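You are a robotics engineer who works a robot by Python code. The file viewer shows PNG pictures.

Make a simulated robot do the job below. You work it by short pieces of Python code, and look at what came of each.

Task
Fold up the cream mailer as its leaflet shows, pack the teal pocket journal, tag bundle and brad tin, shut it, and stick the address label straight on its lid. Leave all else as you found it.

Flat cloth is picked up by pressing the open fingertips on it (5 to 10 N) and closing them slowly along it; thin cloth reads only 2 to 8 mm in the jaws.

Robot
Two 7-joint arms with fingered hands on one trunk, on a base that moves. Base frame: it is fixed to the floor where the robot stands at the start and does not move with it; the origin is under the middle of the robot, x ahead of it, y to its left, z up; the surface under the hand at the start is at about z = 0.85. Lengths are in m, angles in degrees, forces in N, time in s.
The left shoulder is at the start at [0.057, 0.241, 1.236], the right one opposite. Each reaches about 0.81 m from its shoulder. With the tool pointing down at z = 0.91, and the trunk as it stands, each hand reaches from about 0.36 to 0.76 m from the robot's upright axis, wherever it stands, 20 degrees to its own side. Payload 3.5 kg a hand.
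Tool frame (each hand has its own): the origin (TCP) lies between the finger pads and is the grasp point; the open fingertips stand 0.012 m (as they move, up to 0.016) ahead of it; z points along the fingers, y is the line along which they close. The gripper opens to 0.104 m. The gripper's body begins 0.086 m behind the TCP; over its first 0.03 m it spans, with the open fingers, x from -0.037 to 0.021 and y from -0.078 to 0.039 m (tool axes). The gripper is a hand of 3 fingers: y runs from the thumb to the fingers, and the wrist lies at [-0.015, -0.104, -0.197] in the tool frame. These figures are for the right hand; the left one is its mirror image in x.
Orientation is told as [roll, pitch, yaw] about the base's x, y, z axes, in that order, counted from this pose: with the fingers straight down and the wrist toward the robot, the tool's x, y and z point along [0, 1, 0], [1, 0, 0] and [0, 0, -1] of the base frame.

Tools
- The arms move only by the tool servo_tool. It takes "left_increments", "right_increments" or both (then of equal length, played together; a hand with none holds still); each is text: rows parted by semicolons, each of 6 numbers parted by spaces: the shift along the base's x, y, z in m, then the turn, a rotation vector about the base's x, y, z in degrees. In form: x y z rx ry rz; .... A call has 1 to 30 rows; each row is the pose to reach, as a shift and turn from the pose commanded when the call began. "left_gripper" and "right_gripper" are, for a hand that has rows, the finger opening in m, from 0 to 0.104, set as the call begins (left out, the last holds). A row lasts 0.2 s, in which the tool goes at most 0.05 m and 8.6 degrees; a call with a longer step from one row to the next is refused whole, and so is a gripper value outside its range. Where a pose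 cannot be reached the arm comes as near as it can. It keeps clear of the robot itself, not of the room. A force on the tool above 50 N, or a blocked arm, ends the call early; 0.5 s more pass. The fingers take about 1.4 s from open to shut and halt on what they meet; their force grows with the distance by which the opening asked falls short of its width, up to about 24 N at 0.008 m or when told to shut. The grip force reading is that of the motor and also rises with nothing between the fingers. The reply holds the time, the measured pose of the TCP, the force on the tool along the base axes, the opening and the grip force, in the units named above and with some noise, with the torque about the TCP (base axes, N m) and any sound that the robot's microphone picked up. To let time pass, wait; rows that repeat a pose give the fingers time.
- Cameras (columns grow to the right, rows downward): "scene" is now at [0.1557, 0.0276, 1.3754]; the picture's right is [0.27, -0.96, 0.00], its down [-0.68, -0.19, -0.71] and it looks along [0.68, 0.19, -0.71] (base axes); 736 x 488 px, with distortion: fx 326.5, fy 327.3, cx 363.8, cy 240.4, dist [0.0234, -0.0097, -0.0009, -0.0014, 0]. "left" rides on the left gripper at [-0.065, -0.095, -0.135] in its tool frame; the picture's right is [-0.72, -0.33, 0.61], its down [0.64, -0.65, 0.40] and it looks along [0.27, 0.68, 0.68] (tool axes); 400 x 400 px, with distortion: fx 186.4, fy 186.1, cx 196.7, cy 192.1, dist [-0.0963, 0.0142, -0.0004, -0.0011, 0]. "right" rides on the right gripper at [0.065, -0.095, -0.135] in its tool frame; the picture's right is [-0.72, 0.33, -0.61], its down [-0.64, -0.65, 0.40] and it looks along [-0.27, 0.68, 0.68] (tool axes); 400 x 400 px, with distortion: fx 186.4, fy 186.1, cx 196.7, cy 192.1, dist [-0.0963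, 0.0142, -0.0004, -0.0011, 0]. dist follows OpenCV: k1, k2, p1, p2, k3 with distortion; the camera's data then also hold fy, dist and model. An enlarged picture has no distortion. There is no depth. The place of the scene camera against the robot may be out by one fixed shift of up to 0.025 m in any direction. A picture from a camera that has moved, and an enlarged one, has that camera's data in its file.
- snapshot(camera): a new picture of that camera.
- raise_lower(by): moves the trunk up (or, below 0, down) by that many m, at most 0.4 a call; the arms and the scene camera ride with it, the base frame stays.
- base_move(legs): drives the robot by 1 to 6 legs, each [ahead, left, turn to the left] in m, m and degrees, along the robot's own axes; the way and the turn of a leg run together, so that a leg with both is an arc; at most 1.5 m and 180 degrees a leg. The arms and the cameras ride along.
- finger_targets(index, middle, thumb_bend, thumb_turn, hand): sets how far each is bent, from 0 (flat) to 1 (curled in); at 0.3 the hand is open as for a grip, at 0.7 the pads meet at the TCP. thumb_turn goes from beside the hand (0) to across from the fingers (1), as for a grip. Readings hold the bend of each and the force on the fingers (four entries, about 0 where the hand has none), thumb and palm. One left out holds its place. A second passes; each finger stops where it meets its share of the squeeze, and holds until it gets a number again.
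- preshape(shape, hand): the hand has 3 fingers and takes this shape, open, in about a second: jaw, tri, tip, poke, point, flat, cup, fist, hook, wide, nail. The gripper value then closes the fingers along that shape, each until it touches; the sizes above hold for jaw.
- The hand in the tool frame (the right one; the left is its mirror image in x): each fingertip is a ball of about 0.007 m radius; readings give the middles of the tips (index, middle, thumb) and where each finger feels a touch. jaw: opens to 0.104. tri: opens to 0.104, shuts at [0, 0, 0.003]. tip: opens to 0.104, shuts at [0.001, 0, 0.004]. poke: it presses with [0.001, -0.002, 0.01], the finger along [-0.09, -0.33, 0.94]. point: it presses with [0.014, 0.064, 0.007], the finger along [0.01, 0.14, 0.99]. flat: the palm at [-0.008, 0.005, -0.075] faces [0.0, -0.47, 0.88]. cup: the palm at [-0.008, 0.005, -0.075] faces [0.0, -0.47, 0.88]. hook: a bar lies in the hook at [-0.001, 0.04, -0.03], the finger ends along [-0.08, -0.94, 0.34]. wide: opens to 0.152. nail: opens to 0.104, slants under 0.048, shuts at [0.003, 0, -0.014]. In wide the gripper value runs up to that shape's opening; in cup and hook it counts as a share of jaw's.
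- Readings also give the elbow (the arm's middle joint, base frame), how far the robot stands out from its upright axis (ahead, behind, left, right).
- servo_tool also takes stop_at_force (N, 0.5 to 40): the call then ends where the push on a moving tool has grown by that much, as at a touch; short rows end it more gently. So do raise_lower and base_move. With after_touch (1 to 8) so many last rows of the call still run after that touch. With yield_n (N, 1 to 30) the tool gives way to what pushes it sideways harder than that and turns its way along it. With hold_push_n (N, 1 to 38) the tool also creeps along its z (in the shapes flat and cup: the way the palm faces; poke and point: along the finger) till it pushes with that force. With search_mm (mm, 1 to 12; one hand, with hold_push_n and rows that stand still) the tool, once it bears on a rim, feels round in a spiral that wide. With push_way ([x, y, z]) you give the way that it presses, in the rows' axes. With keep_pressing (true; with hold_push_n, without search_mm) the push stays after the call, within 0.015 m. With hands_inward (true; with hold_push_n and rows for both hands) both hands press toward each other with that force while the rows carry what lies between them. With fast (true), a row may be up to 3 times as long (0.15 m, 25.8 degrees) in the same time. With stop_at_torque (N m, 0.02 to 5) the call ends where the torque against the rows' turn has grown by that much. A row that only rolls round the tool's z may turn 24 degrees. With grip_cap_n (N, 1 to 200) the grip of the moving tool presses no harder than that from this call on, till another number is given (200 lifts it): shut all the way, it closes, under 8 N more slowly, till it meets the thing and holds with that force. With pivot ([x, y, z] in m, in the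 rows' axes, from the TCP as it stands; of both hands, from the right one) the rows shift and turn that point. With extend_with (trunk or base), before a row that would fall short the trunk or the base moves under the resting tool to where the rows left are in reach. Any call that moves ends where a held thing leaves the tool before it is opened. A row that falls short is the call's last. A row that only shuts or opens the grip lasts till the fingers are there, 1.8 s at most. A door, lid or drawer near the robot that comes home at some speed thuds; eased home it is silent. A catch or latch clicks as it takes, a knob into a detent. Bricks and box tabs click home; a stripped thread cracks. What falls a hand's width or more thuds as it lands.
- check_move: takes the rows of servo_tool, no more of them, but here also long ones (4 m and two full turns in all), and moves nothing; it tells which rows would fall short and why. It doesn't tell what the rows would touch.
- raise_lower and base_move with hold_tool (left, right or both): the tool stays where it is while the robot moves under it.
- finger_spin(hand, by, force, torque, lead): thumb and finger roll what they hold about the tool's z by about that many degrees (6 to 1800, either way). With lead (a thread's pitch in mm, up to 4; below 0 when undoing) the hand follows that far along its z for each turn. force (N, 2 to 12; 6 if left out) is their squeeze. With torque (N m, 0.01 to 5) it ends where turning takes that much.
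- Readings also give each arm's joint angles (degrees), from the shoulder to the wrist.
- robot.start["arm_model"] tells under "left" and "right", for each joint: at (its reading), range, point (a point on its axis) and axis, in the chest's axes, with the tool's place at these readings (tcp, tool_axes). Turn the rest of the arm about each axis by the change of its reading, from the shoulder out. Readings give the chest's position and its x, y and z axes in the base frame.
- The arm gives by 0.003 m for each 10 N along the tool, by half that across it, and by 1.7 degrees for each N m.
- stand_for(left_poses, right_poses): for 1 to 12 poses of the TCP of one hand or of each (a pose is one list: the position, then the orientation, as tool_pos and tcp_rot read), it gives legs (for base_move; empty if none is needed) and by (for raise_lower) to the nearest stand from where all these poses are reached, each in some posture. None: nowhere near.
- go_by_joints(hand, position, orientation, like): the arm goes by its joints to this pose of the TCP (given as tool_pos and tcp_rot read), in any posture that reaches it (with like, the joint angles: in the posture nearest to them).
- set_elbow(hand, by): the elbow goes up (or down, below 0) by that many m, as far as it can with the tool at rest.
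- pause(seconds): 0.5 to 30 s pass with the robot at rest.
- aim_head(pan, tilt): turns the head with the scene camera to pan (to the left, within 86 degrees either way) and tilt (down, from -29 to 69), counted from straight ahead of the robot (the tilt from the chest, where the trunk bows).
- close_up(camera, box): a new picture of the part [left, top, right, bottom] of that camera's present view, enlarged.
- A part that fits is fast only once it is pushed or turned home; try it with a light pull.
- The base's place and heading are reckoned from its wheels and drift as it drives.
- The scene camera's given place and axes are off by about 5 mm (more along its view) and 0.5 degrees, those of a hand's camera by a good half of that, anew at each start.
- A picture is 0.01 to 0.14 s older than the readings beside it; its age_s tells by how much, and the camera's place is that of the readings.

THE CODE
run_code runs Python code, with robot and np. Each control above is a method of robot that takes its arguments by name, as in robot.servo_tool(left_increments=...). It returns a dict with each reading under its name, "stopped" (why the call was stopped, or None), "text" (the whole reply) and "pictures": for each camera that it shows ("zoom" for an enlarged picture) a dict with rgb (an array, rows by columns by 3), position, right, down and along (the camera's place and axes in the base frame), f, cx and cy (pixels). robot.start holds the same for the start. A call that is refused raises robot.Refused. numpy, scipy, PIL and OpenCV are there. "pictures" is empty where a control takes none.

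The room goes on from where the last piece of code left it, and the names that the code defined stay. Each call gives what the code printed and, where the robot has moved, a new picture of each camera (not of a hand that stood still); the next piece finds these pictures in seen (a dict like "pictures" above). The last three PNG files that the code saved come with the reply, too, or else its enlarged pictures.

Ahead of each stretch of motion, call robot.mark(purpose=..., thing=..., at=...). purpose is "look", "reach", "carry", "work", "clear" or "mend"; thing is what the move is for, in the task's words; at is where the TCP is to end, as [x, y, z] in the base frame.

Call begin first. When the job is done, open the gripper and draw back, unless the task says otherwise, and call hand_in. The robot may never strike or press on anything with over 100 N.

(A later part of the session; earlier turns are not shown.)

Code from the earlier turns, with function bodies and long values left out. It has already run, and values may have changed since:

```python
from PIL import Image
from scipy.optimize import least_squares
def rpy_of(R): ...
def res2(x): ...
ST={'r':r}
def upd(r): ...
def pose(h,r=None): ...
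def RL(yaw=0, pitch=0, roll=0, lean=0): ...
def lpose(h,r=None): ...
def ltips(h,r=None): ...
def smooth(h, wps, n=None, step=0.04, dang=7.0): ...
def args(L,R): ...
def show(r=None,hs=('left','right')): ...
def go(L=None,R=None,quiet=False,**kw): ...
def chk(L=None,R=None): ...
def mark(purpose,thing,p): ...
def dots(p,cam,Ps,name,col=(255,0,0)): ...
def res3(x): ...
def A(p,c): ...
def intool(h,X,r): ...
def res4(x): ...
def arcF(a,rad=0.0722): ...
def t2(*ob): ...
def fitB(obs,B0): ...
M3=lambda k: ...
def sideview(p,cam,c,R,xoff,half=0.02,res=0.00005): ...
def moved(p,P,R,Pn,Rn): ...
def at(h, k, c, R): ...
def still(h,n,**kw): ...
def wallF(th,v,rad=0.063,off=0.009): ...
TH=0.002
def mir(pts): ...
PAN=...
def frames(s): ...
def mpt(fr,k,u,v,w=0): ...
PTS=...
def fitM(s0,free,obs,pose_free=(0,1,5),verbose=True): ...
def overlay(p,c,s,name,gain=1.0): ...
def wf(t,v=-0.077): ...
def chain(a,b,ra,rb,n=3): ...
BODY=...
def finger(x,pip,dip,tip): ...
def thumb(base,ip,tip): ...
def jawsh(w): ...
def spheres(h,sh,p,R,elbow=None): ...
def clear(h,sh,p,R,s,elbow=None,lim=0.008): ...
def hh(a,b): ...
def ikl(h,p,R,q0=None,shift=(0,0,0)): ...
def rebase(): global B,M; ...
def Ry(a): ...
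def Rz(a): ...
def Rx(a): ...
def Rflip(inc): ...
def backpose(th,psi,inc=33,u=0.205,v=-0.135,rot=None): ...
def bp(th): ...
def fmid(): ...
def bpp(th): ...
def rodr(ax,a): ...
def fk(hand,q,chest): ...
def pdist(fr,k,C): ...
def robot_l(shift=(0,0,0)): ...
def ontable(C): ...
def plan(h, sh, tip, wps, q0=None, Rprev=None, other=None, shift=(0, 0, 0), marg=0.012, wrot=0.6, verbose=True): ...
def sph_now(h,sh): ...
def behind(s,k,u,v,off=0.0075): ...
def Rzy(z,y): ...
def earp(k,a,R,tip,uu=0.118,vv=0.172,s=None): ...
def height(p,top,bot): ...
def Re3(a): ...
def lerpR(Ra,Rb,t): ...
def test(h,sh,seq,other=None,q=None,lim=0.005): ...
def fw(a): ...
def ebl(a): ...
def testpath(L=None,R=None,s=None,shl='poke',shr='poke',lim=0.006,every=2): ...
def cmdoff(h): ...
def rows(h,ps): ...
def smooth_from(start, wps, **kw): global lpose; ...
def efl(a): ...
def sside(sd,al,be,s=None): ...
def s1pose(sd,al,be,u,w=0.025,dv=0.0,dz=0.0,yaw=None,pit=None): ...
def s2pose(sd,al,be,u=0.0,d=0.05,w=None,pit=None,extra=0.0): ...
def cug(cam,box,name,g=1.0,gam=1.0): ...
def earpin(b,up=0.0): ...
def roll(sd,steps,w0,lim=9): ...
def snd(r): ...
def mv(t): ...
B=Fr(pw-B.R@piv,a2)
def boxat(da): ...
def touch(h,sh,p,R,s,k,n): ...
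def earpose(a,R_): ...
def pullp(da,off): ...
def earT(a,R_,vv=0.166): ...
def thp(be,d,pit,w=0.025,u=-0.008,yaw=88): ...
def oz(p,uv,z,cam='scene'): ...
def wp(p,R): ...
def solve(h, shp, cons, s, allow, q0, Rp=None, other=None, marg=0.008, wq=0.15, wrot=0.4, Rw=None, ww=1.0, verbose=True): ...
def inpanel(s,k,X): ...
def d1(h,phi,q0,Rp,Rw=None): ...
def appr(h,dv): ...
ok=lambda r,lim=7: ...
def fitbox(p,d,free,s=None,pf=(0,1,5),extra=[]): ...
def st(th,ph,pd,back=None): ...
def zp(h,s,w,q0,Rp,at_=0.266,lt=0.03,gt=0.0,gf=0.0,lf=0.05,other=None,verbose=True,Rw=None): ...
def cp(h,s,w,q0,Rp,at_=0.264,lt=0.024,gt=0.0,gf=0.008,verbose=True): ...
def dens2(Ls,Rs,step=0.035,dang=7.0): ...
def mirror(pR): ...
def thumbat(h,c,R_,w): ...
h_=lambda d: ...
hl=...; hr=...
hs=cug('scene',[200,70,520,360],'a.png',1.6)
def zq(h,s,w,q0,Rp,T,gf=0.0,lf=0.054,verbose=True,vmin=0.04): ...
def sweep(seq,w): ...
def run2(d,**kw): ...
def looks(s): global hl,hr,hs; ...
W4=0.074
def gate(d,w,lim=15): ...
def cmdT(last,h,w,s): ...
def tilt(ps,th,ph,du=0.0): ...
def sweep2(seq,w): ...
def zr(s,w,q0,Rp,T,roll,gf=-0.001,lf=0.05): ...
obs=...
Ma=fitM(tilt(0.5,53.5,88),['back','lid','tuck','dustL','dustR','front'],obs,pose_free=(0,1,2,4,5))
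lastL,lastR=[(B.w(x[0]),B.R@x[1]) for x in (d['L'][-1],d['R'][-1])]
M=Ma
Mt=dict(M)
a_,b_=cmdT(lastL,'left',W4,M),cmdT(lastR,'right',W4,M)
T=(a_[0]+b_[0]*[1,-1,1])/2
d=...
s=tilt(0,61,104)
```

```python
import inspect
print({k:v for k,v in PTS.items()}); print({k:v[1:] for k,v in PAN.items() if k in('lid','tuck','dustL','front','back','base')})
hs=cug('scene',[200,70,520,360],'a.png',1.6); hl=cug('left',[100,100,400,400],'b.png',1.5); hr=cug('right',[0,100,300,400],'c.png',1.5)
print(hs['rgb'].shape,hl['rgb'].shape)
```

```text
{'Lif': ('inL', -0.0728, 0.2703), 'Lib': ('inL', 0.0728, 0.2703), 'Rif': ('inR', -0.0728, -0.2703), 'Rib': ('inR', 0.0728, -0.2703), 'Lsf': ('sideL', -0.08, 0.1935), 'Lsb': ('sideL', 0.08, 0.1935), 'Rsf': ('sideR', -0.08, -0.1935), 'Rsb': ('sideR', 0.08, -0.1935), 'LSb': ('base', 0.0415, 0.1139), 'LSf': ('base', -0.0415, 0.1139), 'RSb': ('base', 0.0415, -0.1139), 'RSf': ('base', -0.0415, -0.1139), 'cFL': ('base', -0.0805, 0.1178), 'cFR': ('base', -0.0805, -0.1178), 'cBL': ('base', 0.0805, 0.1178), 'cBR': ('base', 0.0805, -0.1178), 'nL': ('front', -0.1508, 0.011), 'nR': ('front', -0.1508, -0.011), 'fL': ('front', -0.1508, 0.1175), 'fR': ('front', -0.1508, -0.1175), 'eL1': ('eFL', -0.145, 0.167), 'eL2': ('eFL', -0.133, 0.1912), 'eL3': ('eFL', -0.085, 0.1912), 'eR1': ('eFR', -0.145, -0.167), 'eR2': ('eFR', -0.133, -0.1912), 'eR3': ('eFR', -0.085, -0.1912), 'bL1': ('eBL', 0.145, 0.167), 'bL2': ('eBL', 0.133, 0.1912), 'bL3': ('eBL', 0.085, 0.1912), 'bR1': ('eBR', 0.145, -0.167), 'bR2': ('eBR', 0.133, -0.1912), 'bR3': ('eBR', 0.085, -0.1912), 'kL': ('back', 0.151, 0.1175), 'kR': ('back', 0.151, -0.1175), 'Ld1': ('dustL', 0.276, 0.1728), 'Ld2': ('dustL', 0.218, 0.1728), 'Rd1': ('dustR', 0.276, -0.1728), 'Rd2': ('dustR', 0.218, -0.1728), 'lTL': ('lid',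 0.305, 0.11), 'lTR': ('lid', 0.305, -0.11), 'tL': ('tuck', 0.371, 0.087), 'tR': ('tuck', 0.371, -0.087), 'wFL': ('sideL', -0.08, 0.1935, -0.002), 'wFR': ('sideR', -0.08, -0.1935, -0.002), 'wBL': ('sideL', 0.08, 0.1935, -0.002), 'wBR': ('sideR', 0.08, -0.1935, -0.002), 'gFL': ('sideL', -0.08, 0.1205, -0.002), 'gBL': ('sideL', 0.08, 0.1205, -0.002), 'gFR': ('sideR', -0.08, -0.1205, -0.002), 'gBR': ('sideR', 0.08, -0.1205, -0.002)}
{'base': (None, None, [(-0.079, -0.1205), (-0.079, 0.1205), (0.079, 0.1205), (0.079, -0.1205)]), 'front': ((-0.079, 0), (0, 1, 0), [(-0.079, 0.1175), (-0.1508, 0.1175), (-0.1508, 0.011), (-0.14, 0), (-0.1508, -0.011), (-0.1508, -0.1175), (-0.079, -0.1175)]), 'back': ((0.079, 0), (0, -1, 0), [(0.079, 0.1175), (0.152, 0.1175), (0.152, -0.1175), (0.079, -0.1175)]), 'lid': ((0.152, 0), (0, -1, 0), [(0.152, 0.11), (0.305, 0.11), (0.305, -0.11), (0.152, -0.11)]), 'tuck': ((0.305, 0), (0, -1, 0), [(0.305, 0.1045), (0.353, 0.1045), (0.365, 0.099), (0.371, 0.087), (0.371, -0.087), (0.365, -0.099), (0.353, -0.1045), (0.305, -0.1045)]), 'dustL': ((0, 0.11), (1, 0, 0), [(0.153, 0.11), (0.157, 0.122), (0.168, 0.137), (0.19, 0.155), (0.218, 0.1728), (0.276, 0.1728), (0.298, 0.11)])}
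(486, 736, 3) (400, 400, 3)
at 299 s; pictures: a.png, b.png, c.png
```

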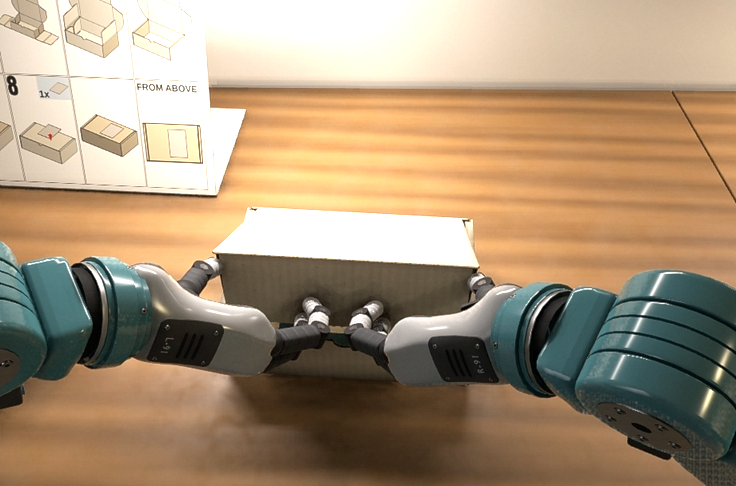

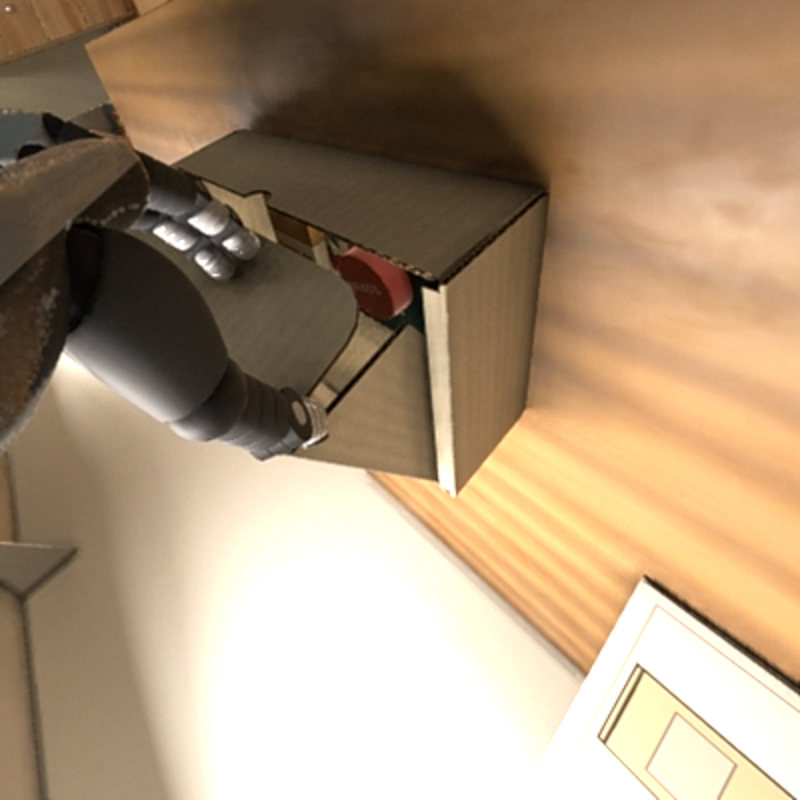

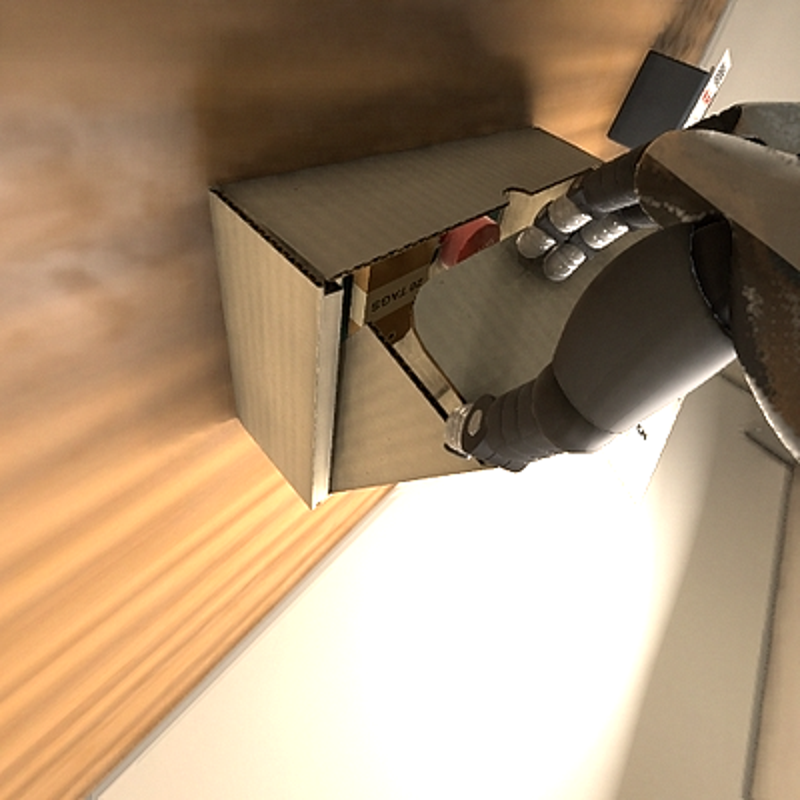

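```python
obs=[(hs,'scene',dict(wBR=(473,220),lTL=(213,253),lTR=(478,268))),
(hl,'left',h_(dict(wFL=(443,287),wBL=(454,497),gFL=(548,193),gBL=(526,407),Ld1=(408,323),tL=(338,273),gFR=(238,130)))),
(hr,'right',h_(dict(wFR=(320,288),wBR=(312,510),gFR=(210,189),gBR=(236,418),Rd1=(367,323),tR=(422,285),gFL=(536,127))))]
obs=[(p,c,{k:np.array(v,float) for k,v in d.items()}) for p,c,d in obs]
s=fitM(dict(M,lid=62,tuck=102),['back','lid','tuck','dustL','dustR'],obs,pose_free=(0,1,2,4,5))
fr=frames(s)
for k in ['tL','tR','nL','fL','fR','lTL','lTR']: print(k,mpt(fr,*PTS[k]).round(4))
overlay(hs,'scene',s,'a.png',1.4); overlay(hl,'left',s,'b.png',1.5); overlay(hr,'right',s,'c.png',1.5)
for n in 'bc': Image.open(n+'.png').resize((900,900),Image.BICUBIC).save(n+'.png')
for h in ('left','right'): print(inpanel(s,'lid',ltips(h)[2]),inpanel(s,'tuck',ltips(h)[:2]).round(4).tolist(), ltips(h).round(4).tolist())
```

```text
pose [ 0.0088 -0.0013  0.8544  0.      0.4307 -0.398 ] {'back': 88.7, 'lid': 61.6, 'tuck': 95.8, 'dustL': 89.5, 'dustR': 93.3} res [-2. -0.  0.  1.  0.  1. -0.  0.  0.  0.  0. -1. -1.  2. -0.  1.  3.  2. -1. -1.  0.  1. -1. -1. -2. -0. -0.  0.  0.  1.  1. -3. -2. -1.]
tL [-0.068   0.0863  0.9419]
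tR [-0.0692 -0.0877  0.9419]
nL [-0.0704  0.0103  0.9258]
fL [-0.0697  0.1168  0.9258]
fR [-0.0713 -0.1182  0.9258]
lTL [-0.0422  0.1091  1.0016]
lTR [-0.0437 -0.1109  1.0016]
[0.3039 0.1107 0.0126] [[0.3607, 0.0336, -0.0095], [0.3454, 0.0273, -0.008]] [[-0.0728, 0.0329, 0.9552], [-0.0652, 0.0266, 0.9685], [-0.0475, 0.1099, 0.9902]]
[ 0.3027 -0.1104  0.0121] [[0.361, -0.0335, -0.0082], [0.345, -0.0263, -0.0065]] [[-0.0722, -0.0342, 0.9544], [-0.064, -0.027, 0.9682], [-0.0478, -0.1113, 0.9899]]
at 299 s; pictures: a.png, b.png, c.png
```

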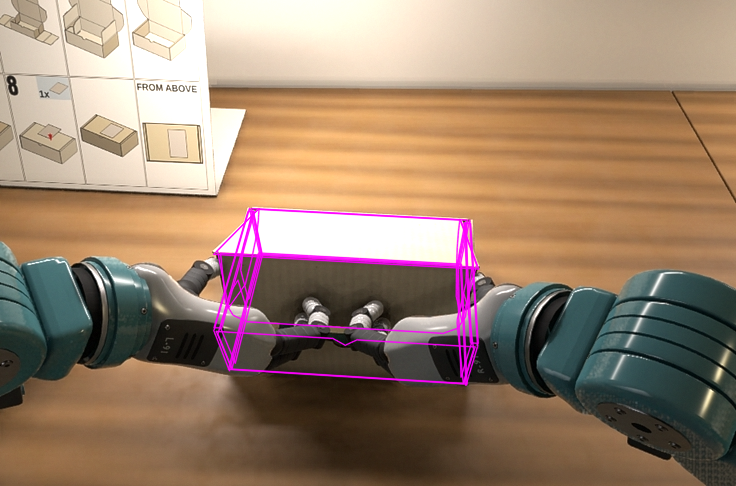

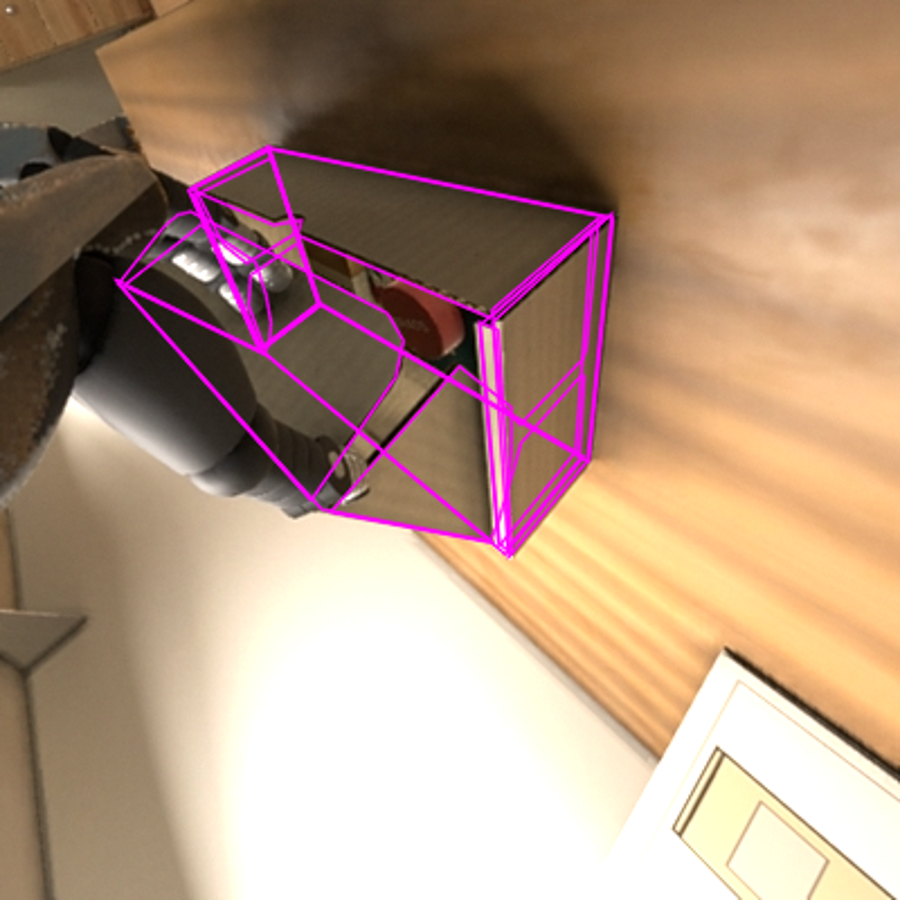

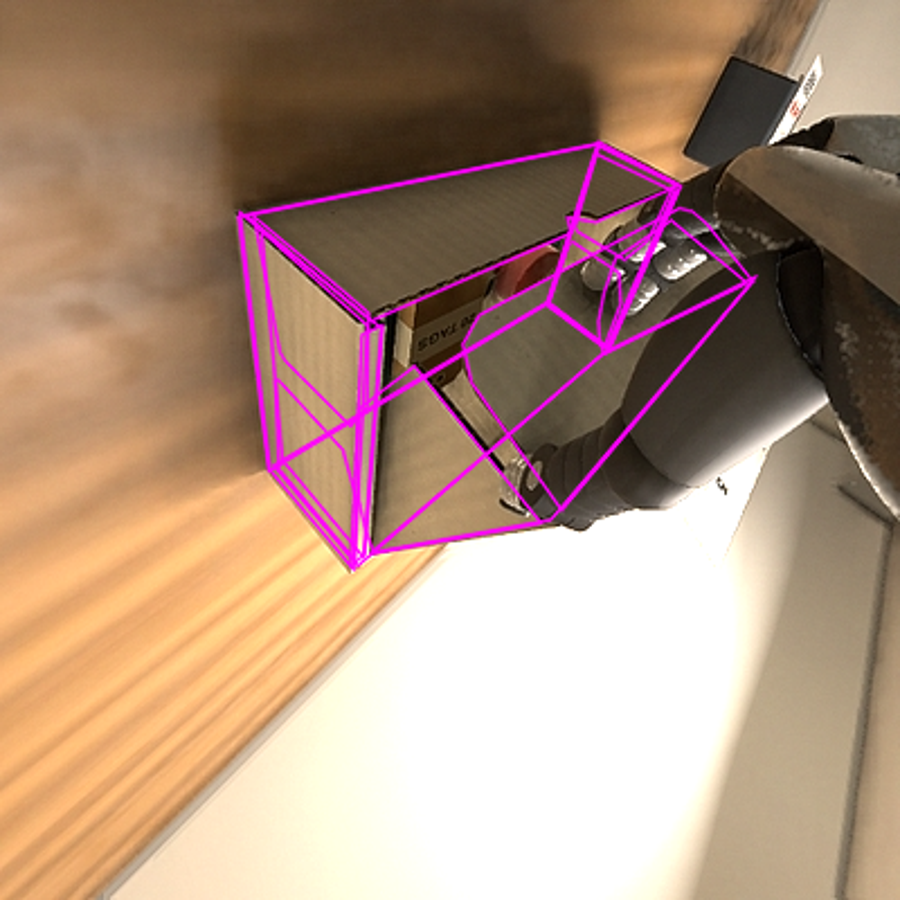

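```python
dold=d; Bold=B
M=s; M['pose'][4]=0.0; M['pose'][2]=0.8535; rebase(); Mt=dict(M); e0=mpt(frames(Mt),'base',-0.08,0,-0.002)
print(ST['r']['text'])
for h in ('left','right'):
    print(h,lpose(h)[0].round(4),np.round(rpy_of(lpose(h)[1]),1),ltips(h).round(4).tolist())
print(B.l(Bold.w(dold['L'][-1][0])).round(4),B.l(Bold.w(dold['R'][-1][0])).round(4),TH)
```

```text
t: 299.4
left_tool_pos: [0.5432, 0.1433, 0.9763]
left_tcp_rot: [56.8, 18.8, -85.8]
left_wrist_force: [-3.2, 7.4, -0.3]
left_ft_torque: [-0.17, 0.01, -0.13]
left_width: 0.0723
left_grasp_force: 0.1
left_shape: wide
left_bend: [0.42, 0.42, 0.42, 1.0]
left_finger forces: [0.1, 3.9, 0.1, 0.2, 7.0, 0.0]
left_fingertips: [[-0.0057, 0.0445, 0.0043], [0.0109, 0.044, 0.0043], [0.002, -0.0434, 0.0033]]
left_touch: [-, [0.0151, 0.0435, 0.0111], [0.0054, -0.0387, 0.0047]]
left_joint angles: [27.3, 39.6, -38.5, 134.2, 42.1, -64.2, -76.8]
left_elbow: [0.1661, 0.3321, 1.0166]
right_tool_pos: [0.5932, 0.0082, 0.9757]
right_tcp_rot: [-57.1, 18.6, 125.5]
right_wrist_force: [2.6, -7.1, 0.4]
right_ft_torque: [0.13, 0.13, 0.06]
right_width: 0.0719
right_grasp_force: 0.0
right_shape: jaw
right_bend: [0.42, 0.42, 0.42, 1.0]
right_finger forces: [0.1, 2.5, 0.0, 0.0, 6.7, 0.1]
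right_fingertips: [[0.0062, 0.0446, 0.0042], [-0.0114, 0.0447, 0.0045], [-0.0021, -0.0433, 0.0024]]
right_touch: [-, [-0.0146, 0.0439, 0.0121], [-0.0047, -0.0423, 0.0068]]
right_joint angles: [28.5, 27.7, -46.3, 135.0, 23.5, -73.8, -65.1]
right_elbow: [0.4919, -0.3798, 0.9893]
left joints allow a turn about the tool's z of: [180.0, -90.0]
right joints allow a turn about the tool's z of: [70.0, -180.0]
trunk travel left (down, up): [-0.331, 0.423]
robot x, y, heading: [0.1792, -0.1194, 23.5]
stands out: [0.468, 0.24, 0.493, 0.435]
chest position: [0.2129, -0.1033, 1.2382]
chest axes: [[0.9121, 0.3968, -0.1029], [-0.3989, 0.917, -0.0001], [0.0944, 0.0412, 0.9947]]
head pan, tilt: [0.0, 51.9]
left [-0.0718  0.0721  0.9763] [  56.8   18.8 -105.4] [[-0.0819, 0.0336, 0.9552], [-0.0742, 0.0273, 0.9685], [-0.0571, 0.1107, 0.9902]]
right [-0.0701 -0.0719  0.9757] [-57.1  18.6 105.9] [[-0.0808, -0.0335, 0.9544], [-0.0727, -0.0263, 0.9682], [-0.0559, -0.1104, 0.9899]]
[-0.0722  0.0707  0.976 ] [-0.0712 -0.0692  0.976 ] 0.002
at 299 s; pictures: none, as the robot has not moved
```

```python
def cmdpose(h):
    P,R_=lpose(h); return P+B.R.T@cmdoff(h),R_
c0={h:cmdpose(h) for h in ('left','right')}; print({h:c0[h][0].round(4) for h in c0})
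def rigid(s0,s1,p,dv=0.0):
    R0_,t0=frames(s0)['tuck']; R1,t1=frames(s1)['tuck']; Rd=R1@R0_.T
    return Rd@(p[0]-t0)+t1+np.array([0,dv,0]),Rd@p[1]
print('theta now',M['lid']+M['back']-90)
ql=np.array(ST['r']['left_joint angles']); qr=np.array(ST['r']['right_joint angles'])
for th,ph in [(61,101),(63,104),(66,104),(70,103),(74,100),(80,97)]:
    s1=tilt(0,th,ph,0.001); a=rigid(M,s1,c0['left'],-0.002); b=rigid(M,s1,c0['right'],0.002)
    ql,e1,_,el=ikl('left',*a,ql); qr,e2,_,er=ikl('right',*b,qr)
    print(th,ph,'tip',mpt(frames(s1),'tuck',0.371,0,-0.002).round(4),b[0].round(3),np.round(rpy_of(b[1])),np.round(ql),np.round(qr),round(e1*1e3),round(e2*1e3))
    print('   ',clear('right',jawsh(0.074),*b,dict(s1,dustL=120,dustR=120),er,0.03),hh(spheres('left',jawsh(0.074),*a,el),spheres('right',jawsh(0.074),*b,er)))
print([j['range'] for j in robot.start['arm_model']['right']['joints']] if 'joints' in robot.start['arm_model']['right'] else robot.start['arm_model']['right'])
print(BODY)
```

```text
{'left': array([-0.0714,  0.0707,  0.9763]), 'right': array([-0.0712, -0.0701,  0.9762])}
theta now 60.3539541057084
61 101 tip [-0.0736  0.      0.9372] [-0.068 -0.068  0.973] [-63.  20. 104.] [ 25.  41. -41. 135.  35. -58. -77.] [ 28.  30. -51. 135.  15. -68. -63.] 0 0
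    {'front': (19, 5), 'lid': (4, 17), 'tuck': (-4, 17), 'dustR': (1, 17)} (17, (8, 8))
63 104 tip [-0.0705  0.      0.9309] [-0.069 -0.068  0.967] [-68.  21. 102.] [ 21.  42. -42. 135.  28. -51. -78.] [ 26.  31. -54. 135.   8. -62. -63.] 0 0
    {'front': (12, 5), 'lid': (4, 17), 'tuck': (-4, 17), 'dustR': (0, 17)} (17, (8, 8))
66 104 tip [-0.0706  0.      0.9229] [-0.07  -0.068  0.959] [-71.  22. 101.] [ 19.  43. -43. 134.  23. -47. -78.] [ 23.  32. -55. 134.   2. -58. -63.] 0 0
    {'front': (4, 5), 'lid': (4, 17), 'tuck': (-4, 17), 'dustR': (0, 17)} (17, (8, 8))
70 103 tip [-0.0712  0.      0.9124] [-0.073 -0.068  0.948] [-75.  22. 100.] [ 15.  43. -44. 133.  18. -42. -78.] [ 20.  32. -56. 132.  -4. -54. -63.] 0 0
    {'front': (-6, 5), 'lid': (4, 17), 'tuck': (-4, 17), 'dustR': (0, 17)} (17, (8, 8))
74 100 tip [-0.0734  0.      0.9021] [-0.076 -0.068  0.938] [-76.  23.  99.] [ 14.  43. -45. 131.  15. -38. -78.] [ 18.  32. -56. 131.  -7. -51. -63.] 0 0
    {'front': (-8, 5), 'lid': (4, 17), 'tuck': (-4, 17), 'eFR': (26, 17), 'sideR': (23, 17), 'spineR': (21, 17), 'inR': (21, 17), 'dustR': (1, 17)} (17, (8, 8))
80 97 tip [-0.0735  0.      0.8862] [-0.078 -0.068  0.922] [-79.  23.  98.] [ 10.  42. -45. 128.   9. -32. -78.] [ 14.  32. -56. 128. -14. -45. -62.] 0 0
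    {'front': (-7, 11), 'lid': (5, 17), 'tuck': (-4, 17), 'eFR': (11, 17), 'sideR': (9, 17), 'spineR': (6, 17), 'inR': (6, 17), 'dustR': (1, 17)} (17, (8, 8))
{'at': [66.55, 22.37, -51.82, 121.86, 35.91, -115.15, 64.65], 'range': [[-66.0, 170.0], [-23.0, 147.0], [-147.0, 147.0], [2.0, 144.0], [-164.0, 164.0], [-115.0, 115.0], [-172.0, 172.0]], 'point': [[0.02, -0.1735, 0.0], [0.02, -0.2405, 0.0], [0.0968, -0.275, -0.0333], [0.2908, -0.3344, -0.0981], [0.3189, -0.2598, -0.0491], [0.3178, -0.1049, 0.0597], [0.3553, -0.1049, 0.0195]], 'axis': [[0.0, -1.0, 0.0], [-0.3979, 0.0, -0.9174], [0.8484, -0.3806, -0.3679], [0.0969, -0.5717, 0.8147], [-0.0058, 0.8183, 0.5748], [0.6622, -0.4276, 0.6153], [0.6807, 0.0, -0.7326]], 'slides': [False, False, False, False, False, False, False], 'tcp': [0.442, -0.0898, -0.1257], 'tool_axes': [[-0.0005, 1.0, -0.0004], [0.9947, 0.0006, 0.1027], [0.1027, -0.0004, -0.9947]]}
[(0, 0.018, -0.09, 0.022), (-0.002, 0, -0.105, 0.026), (-0.005, -0.025, -0.122, 0.027), (-0.01, -0.05, -0.138, 0.03), (-0.015, -0.0715, -0.153, 0.038), (-0.015, -0.104, -0.197, 0.052), (0.068, -0.103, -0.143, 0.023), (0.035, -0.095, -0.15, 0.012)]
at 299 s; pictures: scene
```

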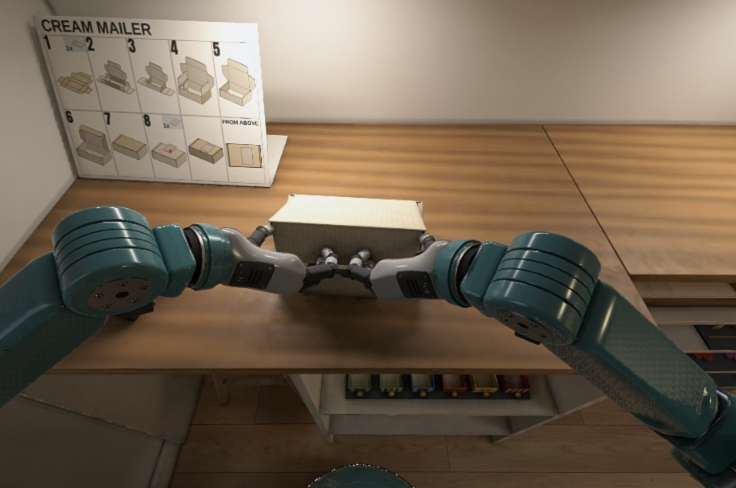

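```python
mark('work','mailer lid',(c0['right'][0]+[0,0.002,0]))
ST['raw']=False
c1={'left':(c0['left'][0]+[0,-0.002,0],c0['left'][1]),'right':(c0['right'][0]+[0,0.002,0],c0['right'][1])}
r=go(L=[c1['left']],R=[c1['right']])
for h in ('left','right'): print(r[h+'_finger forces'],inpanel(M,'lid',ltips(h)[2]),inpanel(M,'tuck',ltips(h)[:2]).round(4).tolist())
if min(r['left_finger forces'][4],r['right_finger forces'][4])>7:
    for h in ('left','right'):
        r=upd(robot.finger_targets(index=0.55,hand=h)); print(r['stopped'])
        for g in ('left','right'): print(g,r[g+'_bend'],r[g+'_finger forces'],inpanel(M,'lid',ltips(g)[2]),inpanel(M,'tuck',ltips(g)[:2]).round(4).tolist())
looks(M)
```

```text
t 300.1 stopped None []
  left [-0.0715  0.0692  0.9748] rpy [  56.9   19.  -105.4] F [0.4 7.6 0.9] w 0.0726 ff [0.0, 2.2, 0.0, 0.0, 6.6, 0.0] q [ 28.  39. -39. 134.  42. -64. -77.]
  right [-0.0704 -0.0703  0.975 ] rpy [-57.1  18.7 106. ] F [-1.5 -7.3  0.3] w 0.0726 ff [0.0, 3.3, 0.0, 0.0, 5.9, 0.1] q [ 29.  27. -47. 135.  23. -74. -65.]
[0.0, 2.2, 0.0, 0.0, 6.6, 0.0] [0.3029 0.1087 0.0133] [[0.3604, 0.0307, -0.0086], [0.3451, 0.0244, -0.0069]]
[0.0, 3.3, 0.0, 0.0, 5.9, 0.1] [ 0.3008 -0.1099  0.0116] [[0.3602, -0.032, -0.0082], [0.3443, -0.0247, -0.0064]]
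[0.3029 0.1087 0.0133] [[0.3604, 0.0307, -0.0086], [0.3451, 0.0244, -0.0069]]
[ 0.3008 -0.1099  0.0116] [[0.3602, -0.032, -0.0082], [0.3443, -0.0247, -0.0064]]
at 300 s; pictures: scene, a.png, b.png, c.png
```

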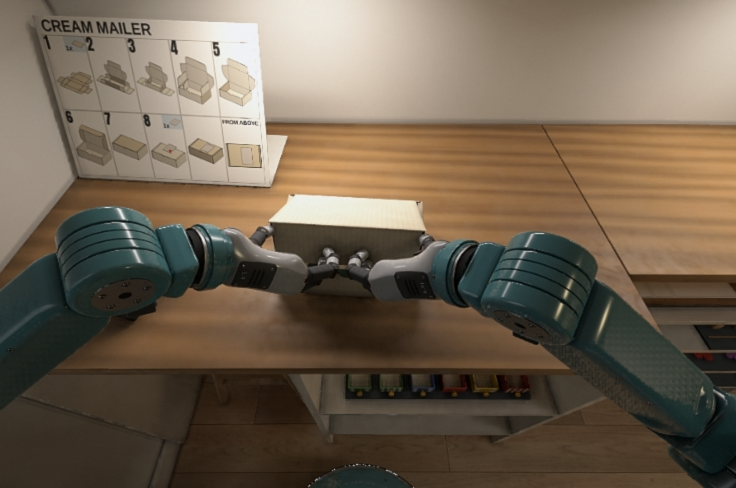

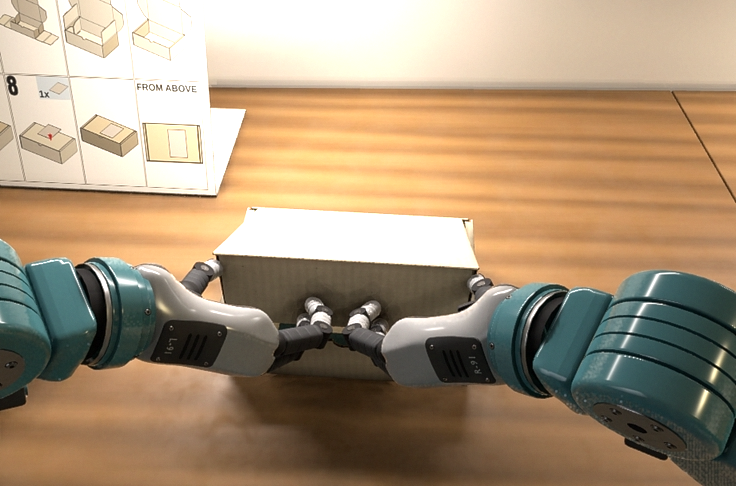

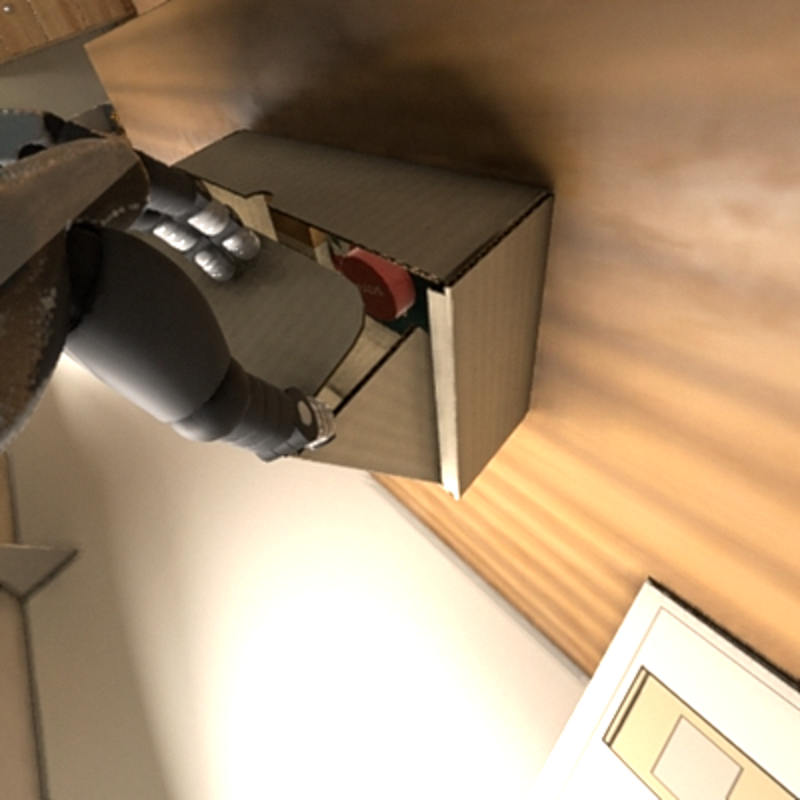

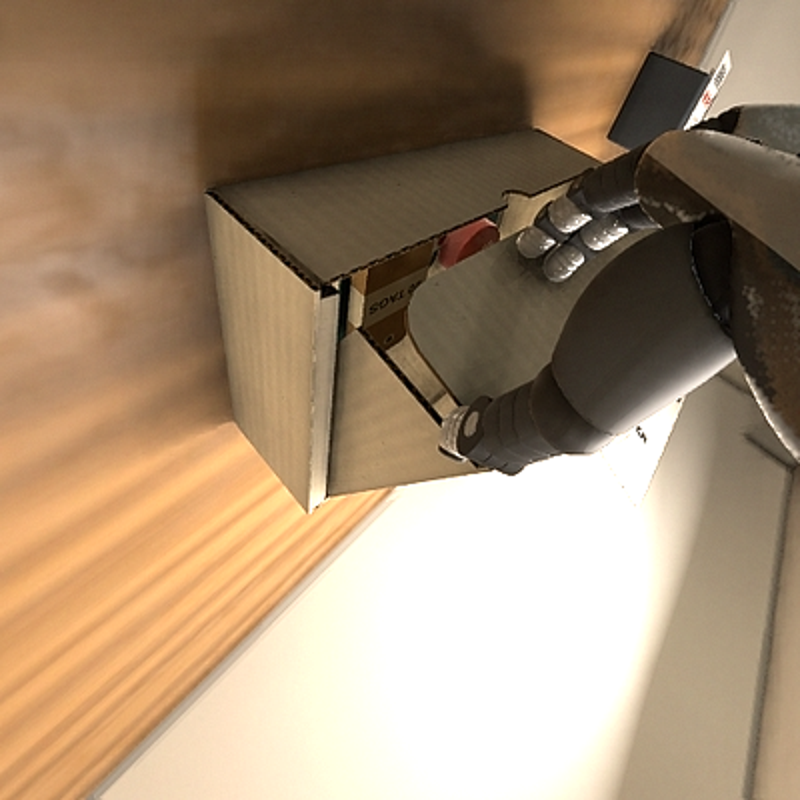

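```python
print([l for l in ST['r']['text'].split('\n') if 'touch' in l or 'fingertips' in l])
rr=robot.snapshot(camera='left'); print(rr.keys()); print(rr['text'][:600])
zl=cug('left',[185,230,255,300],'a.png',2.0,0.8); zr_=cug('right',[140,230,210,300],'b.png',2.0,0.8); zs=cug('scene',[235,190,315,270],'c.png',1.8,0.8)
```

```text
['left_fingertips: [[-0.0057, 0.0445, 0.0043], [0.0109, 0.044, 0.0043], [0.0004, -0.0438, 0.0032]]', 'left_touch: [-, [0.0157, 0.044, 0.0127], [0.0029, -0.039, 0.0038]]', 'right_fingertips: [[0.0062, 0.0446, 0.0042], [-0.0114, 0.0447, 0.0045], [-0.0012, -0.0443, 0.004]]', 'right_touch: [-, [-0.015, 0.0434, 0.0121], [-0.0033, -0.0435, 0.006]]']
dict_keys(['stopped', 'text', 'taken', 'pictures'])
taken
at 300 s; pictures: a.png, b.png, c.png
```

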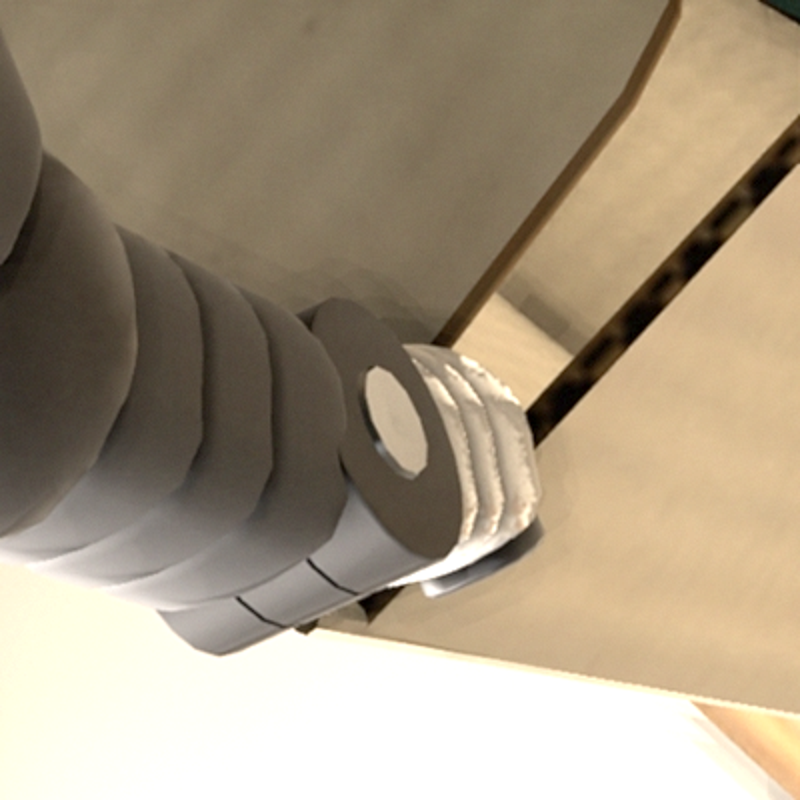

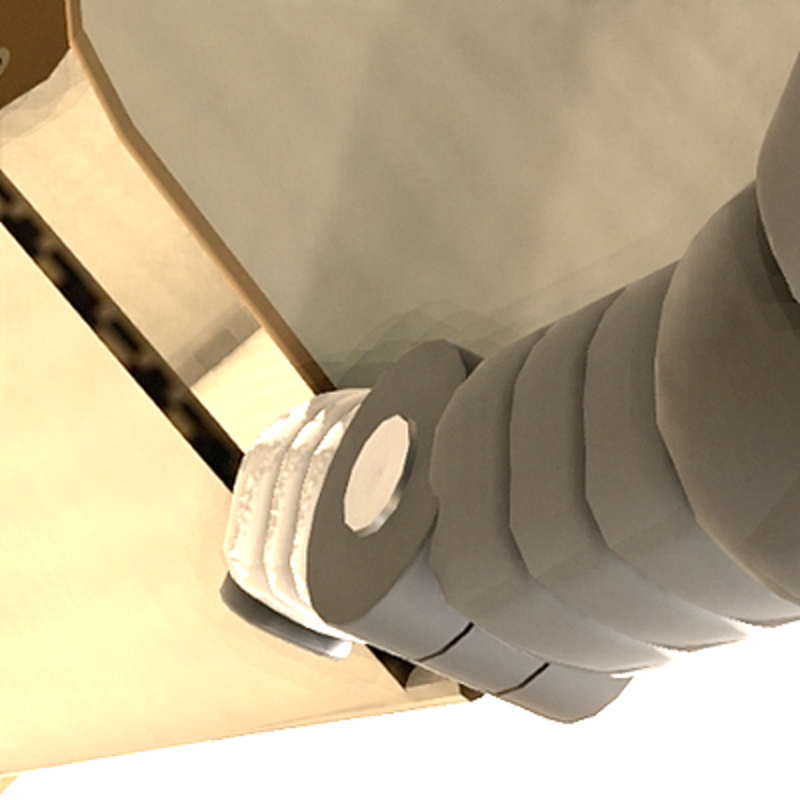

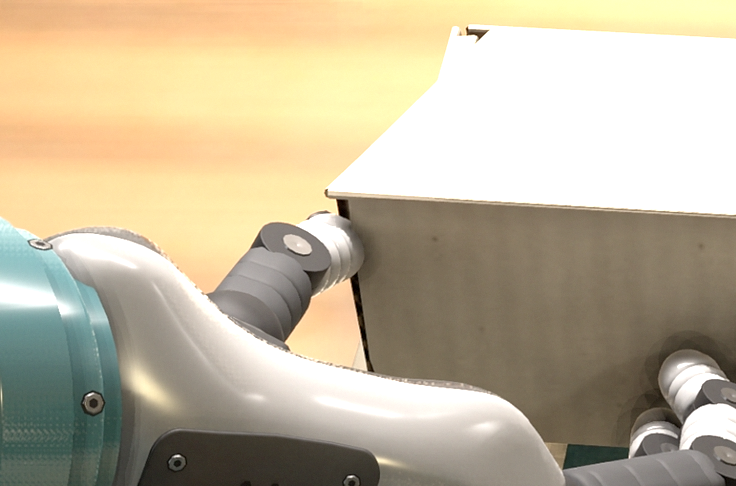

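```python
def rep(s):
    r=ST['r']
    for g in ('left','right'): print('  ',g,r[g+'_bend'],r[g+'_finger forces'],inpanel(s,'tuck',ltips(g)).round(4).tolist(),[l for l in r['text'].split('\n') if l.startswith(g+'_touch')])
rep(M)
for h in ('left','right'):
    r=upd(robot.finger_targets(index=0.55,hand=h)); print(r['stopped']); rep(M)
    if min(r['left_finger forces'][4],r['right_finger forces'][4])<4: break
looks(M)
```

```text
left [0.42, 0.42, 0.42, 0.99] [0.0, 2.2, 0.0, 0.0, 6.6, 0.0] [[0.3604, 0.0307, -0.0086], [0.3451, 0.0244, -0.0069], [0.3194, 0.1087, -0.0004]] ['left_touch: [-, [0.0157, 0.044, 0.0127], [0.0029, -0.039, 0.0038]]']
   right [0.42, 0.42, 0.42, 0.99] [0.0, 3.3, 0.0, 0.0, 5.9, 0.1] [[0.3602, -0.032, -0.0082], [0.3443, -0.0247, -0.0064], [0.318, -0.1099, 0.0019]] ['right_touch: [-, [-0.015, 0.0434, 0.0121], [-0.0033, -0.0435, 0.006]]']
None
   left [0.55, 0.41, 0.43, 0.99] [0.1, 3.5, 0.0, 0.0, 6.7, 0.0] [[0.3524, 0.049, -0.0073], [0.3444, 0.0249, -0.0079], [0.3183, 0.111, -0.0019]] ['left_touch: [-, [0.0159, 0.0449, 0.0122], [0.0026, -0.0403, 0.0032]]']
   right [0.42, 0.41, 0.42, 0.99] [0.1, 2.3, 0.1, 0.1, 6.6, 0.0] [[0.3598, -0.0315, -0.0079], [0.344, -0.0246, -0.0083], [0.318, -0.1111, 0.001]] ['right_touch: [-, [-0.0162, 0.0446, 0.0109], [-0.0025, -0.0435, 0.0059]]']
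None
   left [0.55, 0.41, 0.43, 0.99] [0.1, 3.3, 0.0, 0.1, 6.8, 0.1] [[0.3524, 0.0489, -0.0074], [0.3453, 0.0246, -0.0071], [0.3184, 0.111, -0.0018]] ['left_touch: [-, [0.0159, 0.0453, 0.0119], [0.0018, -0.0397, 0.0027]]']
   right [0.55, 0.41, 0.42, 0.99] [0.0, 2.1, 0.0, 0.0, 6.2, 0.0] [[0.3517, -0.047, -0.0074], [0.344, -0.0232, -0.0078], [0.3175, -0.1099, 0.0001]] ['right_touch: [-, [-0.0151, 0.045, 0.0114], [-0.003, -0.0429, 0.0063]]']
[0.3045 0.111  0.0124] [[0.3524, 0.0489, -0.0074], [0.3453, 0.0246, -0.0071]]
[ 0.3026 -0.1099  0.0113] [[0.3517, -0.047, -0.0074], [0.344, -0.0232, -0.0078]]
at 302 s; pictures: scene, right, left, a.png, b.png, c.png
```

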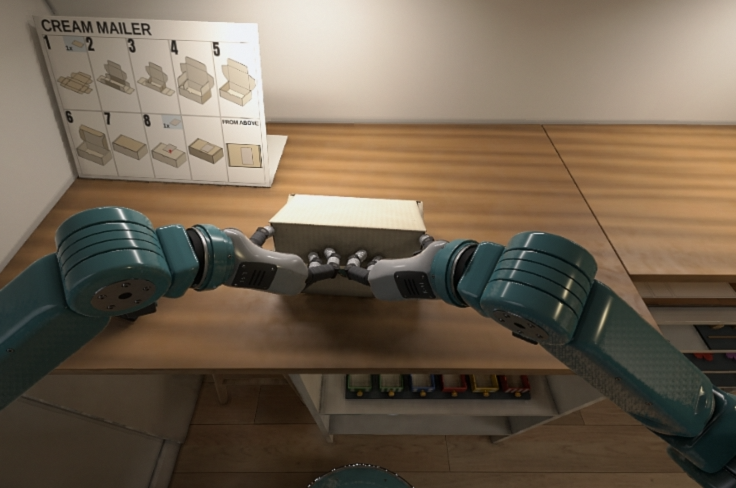

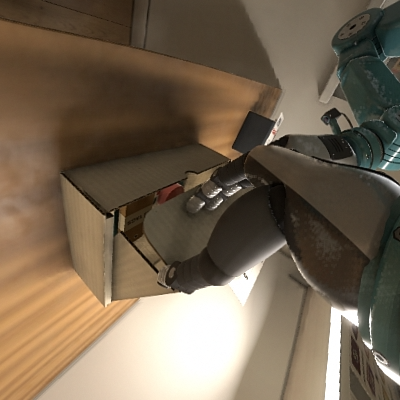

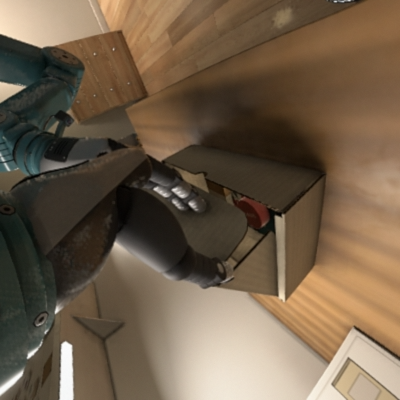

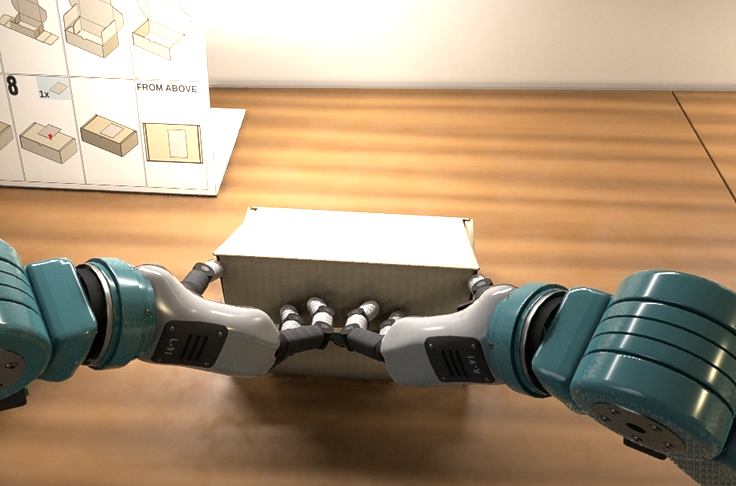

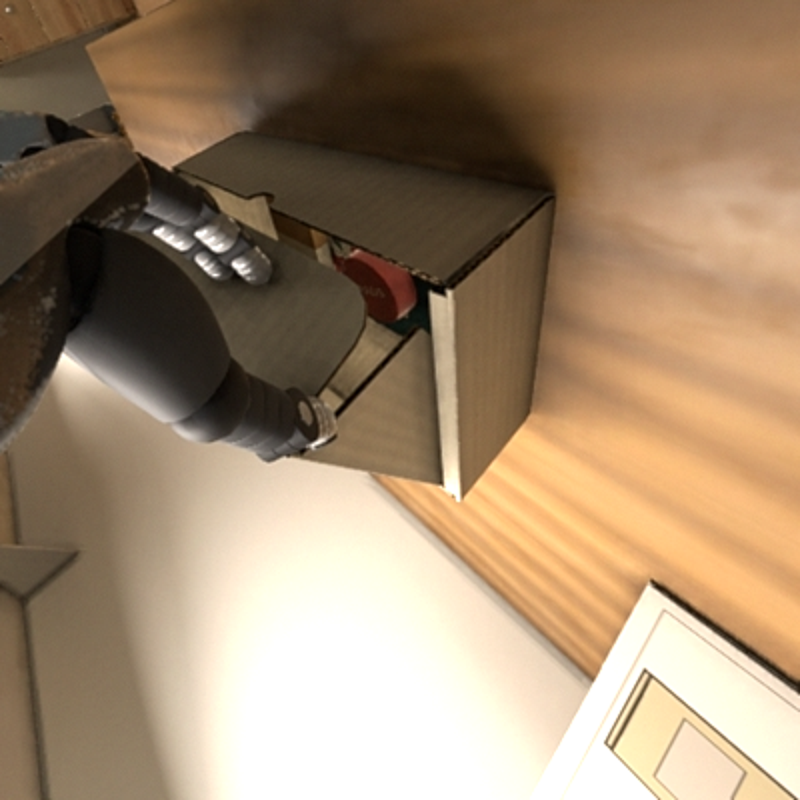

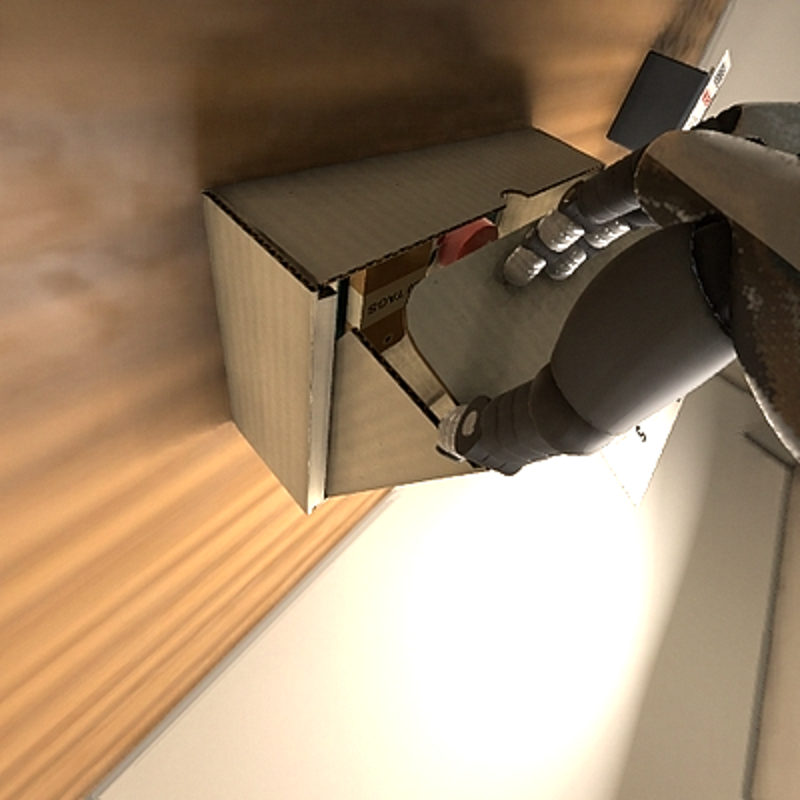

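```python
def jw2(w,wi):
    y=w/2+0.0075; yi=wi
    return finger(0.008,(0.03+0.55*(yi-0.007)+0.002,-0.038),(yi+0.005,-0.013),(0.006,yi,0.003))+finger(-0.011,(0.03+0.55*(y-0.007)+0.002,-0.038),(y+0.005,-0.013),(-0.011,y,0.004))+thumb((0.002,-0.03-0.25*y,-0.082),(0,-y-0.006,-0.021),(0,-y,0.003))
Ms0=dict(M)
def rg(seq):
    Ls=[rigid(Ms0,tilt(0,th,ph,du),c1['left'],-dv) for th,ph,du,dv in seq]; Rs=[rigid(Ms0,tilt(0,th,ph,du),c1['right'],dv) for th,ph,du,dv in seq]
    return dict(L=Ls,R=Rs)
d=rg([(60.5,96.5,0.0003,0.0012),(61,99,0.001,0.0015),(61.7,101.5,0.0015,0.0015),(62.5,104,0.002,0.0015)])
print([np.round(x[0],4) for x in d['R']])
if gate(d,0.074,10):
    mark('work','mailer lid',d['R'][-1][0]); r=run2(d); s=tilt(0,62.5,104,0.002); rep(s); looks(s)
```

```text
[array([-0.0707, -0.0669,  0.9756]), array([-0.0693, -0.0666,  0.9735]), array([-0.0682, -0.0666,  0.9709]), array([-0.0672, -0.0666,  0.9682])]
obst 146 hands 14 table 88 [ 26.  44. -47. 134.  27. -51. -73.] [ 33.  34. -61. 134.   7. -62. -55.]
4 every row is in reach
t 303.6 stopped stopped in row 4 (left hand): the held thing left the tool; the commanded pose is now the measured one []
  left [-0.0672  0.0686  0.9692] rpy [  65.6   20.4 -101.9] F [ 0.3 -0.3 -0.3] w 0.0524 ff [0.0, 0.1, 0.1, 0.0, 0.1, 0.1] q [ 21.  40. -40. 134.  32. -55. -79.]
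  right [-0.0684 -0.0682  0.9695] rpy [-65.4  20.5 102.8] F [-1.  -2.6  0. ] w 0.0548 ff [1.6, 0.0, 0.0, 0.0, 1.2, 0.0] q [ 24.  29. -50. 135.  12. -66. -66.]
   left [0.55, 0.41, 0.45, 1.0] [0.0, 0.1, 0.1, 0.0, 0.1, 0.1] [[0.3505, 0.0469, -0.0076], [0.3408, 0.0224, -0.0068], [0.3184, 0.1053, -0.0009]] []
   right [0.55, 0.41, 0.44, 1.0] [1.6, 0.0, 0.0, 0.0, 1.2, 0.0] [[0.3501, -0.0446, -0.0093], [0.3416, -0.0237, -0.0096], [0.3165, -0.1059, -0.0009]] ['right_touch: [[0.0086, 0.0292, 0.0117], -, [-0.0024, -0.0372, 0.0055]]']
[0.3016 0.1053 0.012 ] [[0.3505, 0.0469, -0.0076], [0.3408, 0.0224, -0.0068]]
[ 0.3021 -0.1059  0.0101] [[0.3501, -0.0446, -0.0093], [0.3416, -0.0237, -0.0096]]
at 304 s; pictures: scene, right, left, a.png, b.png, c.png
```

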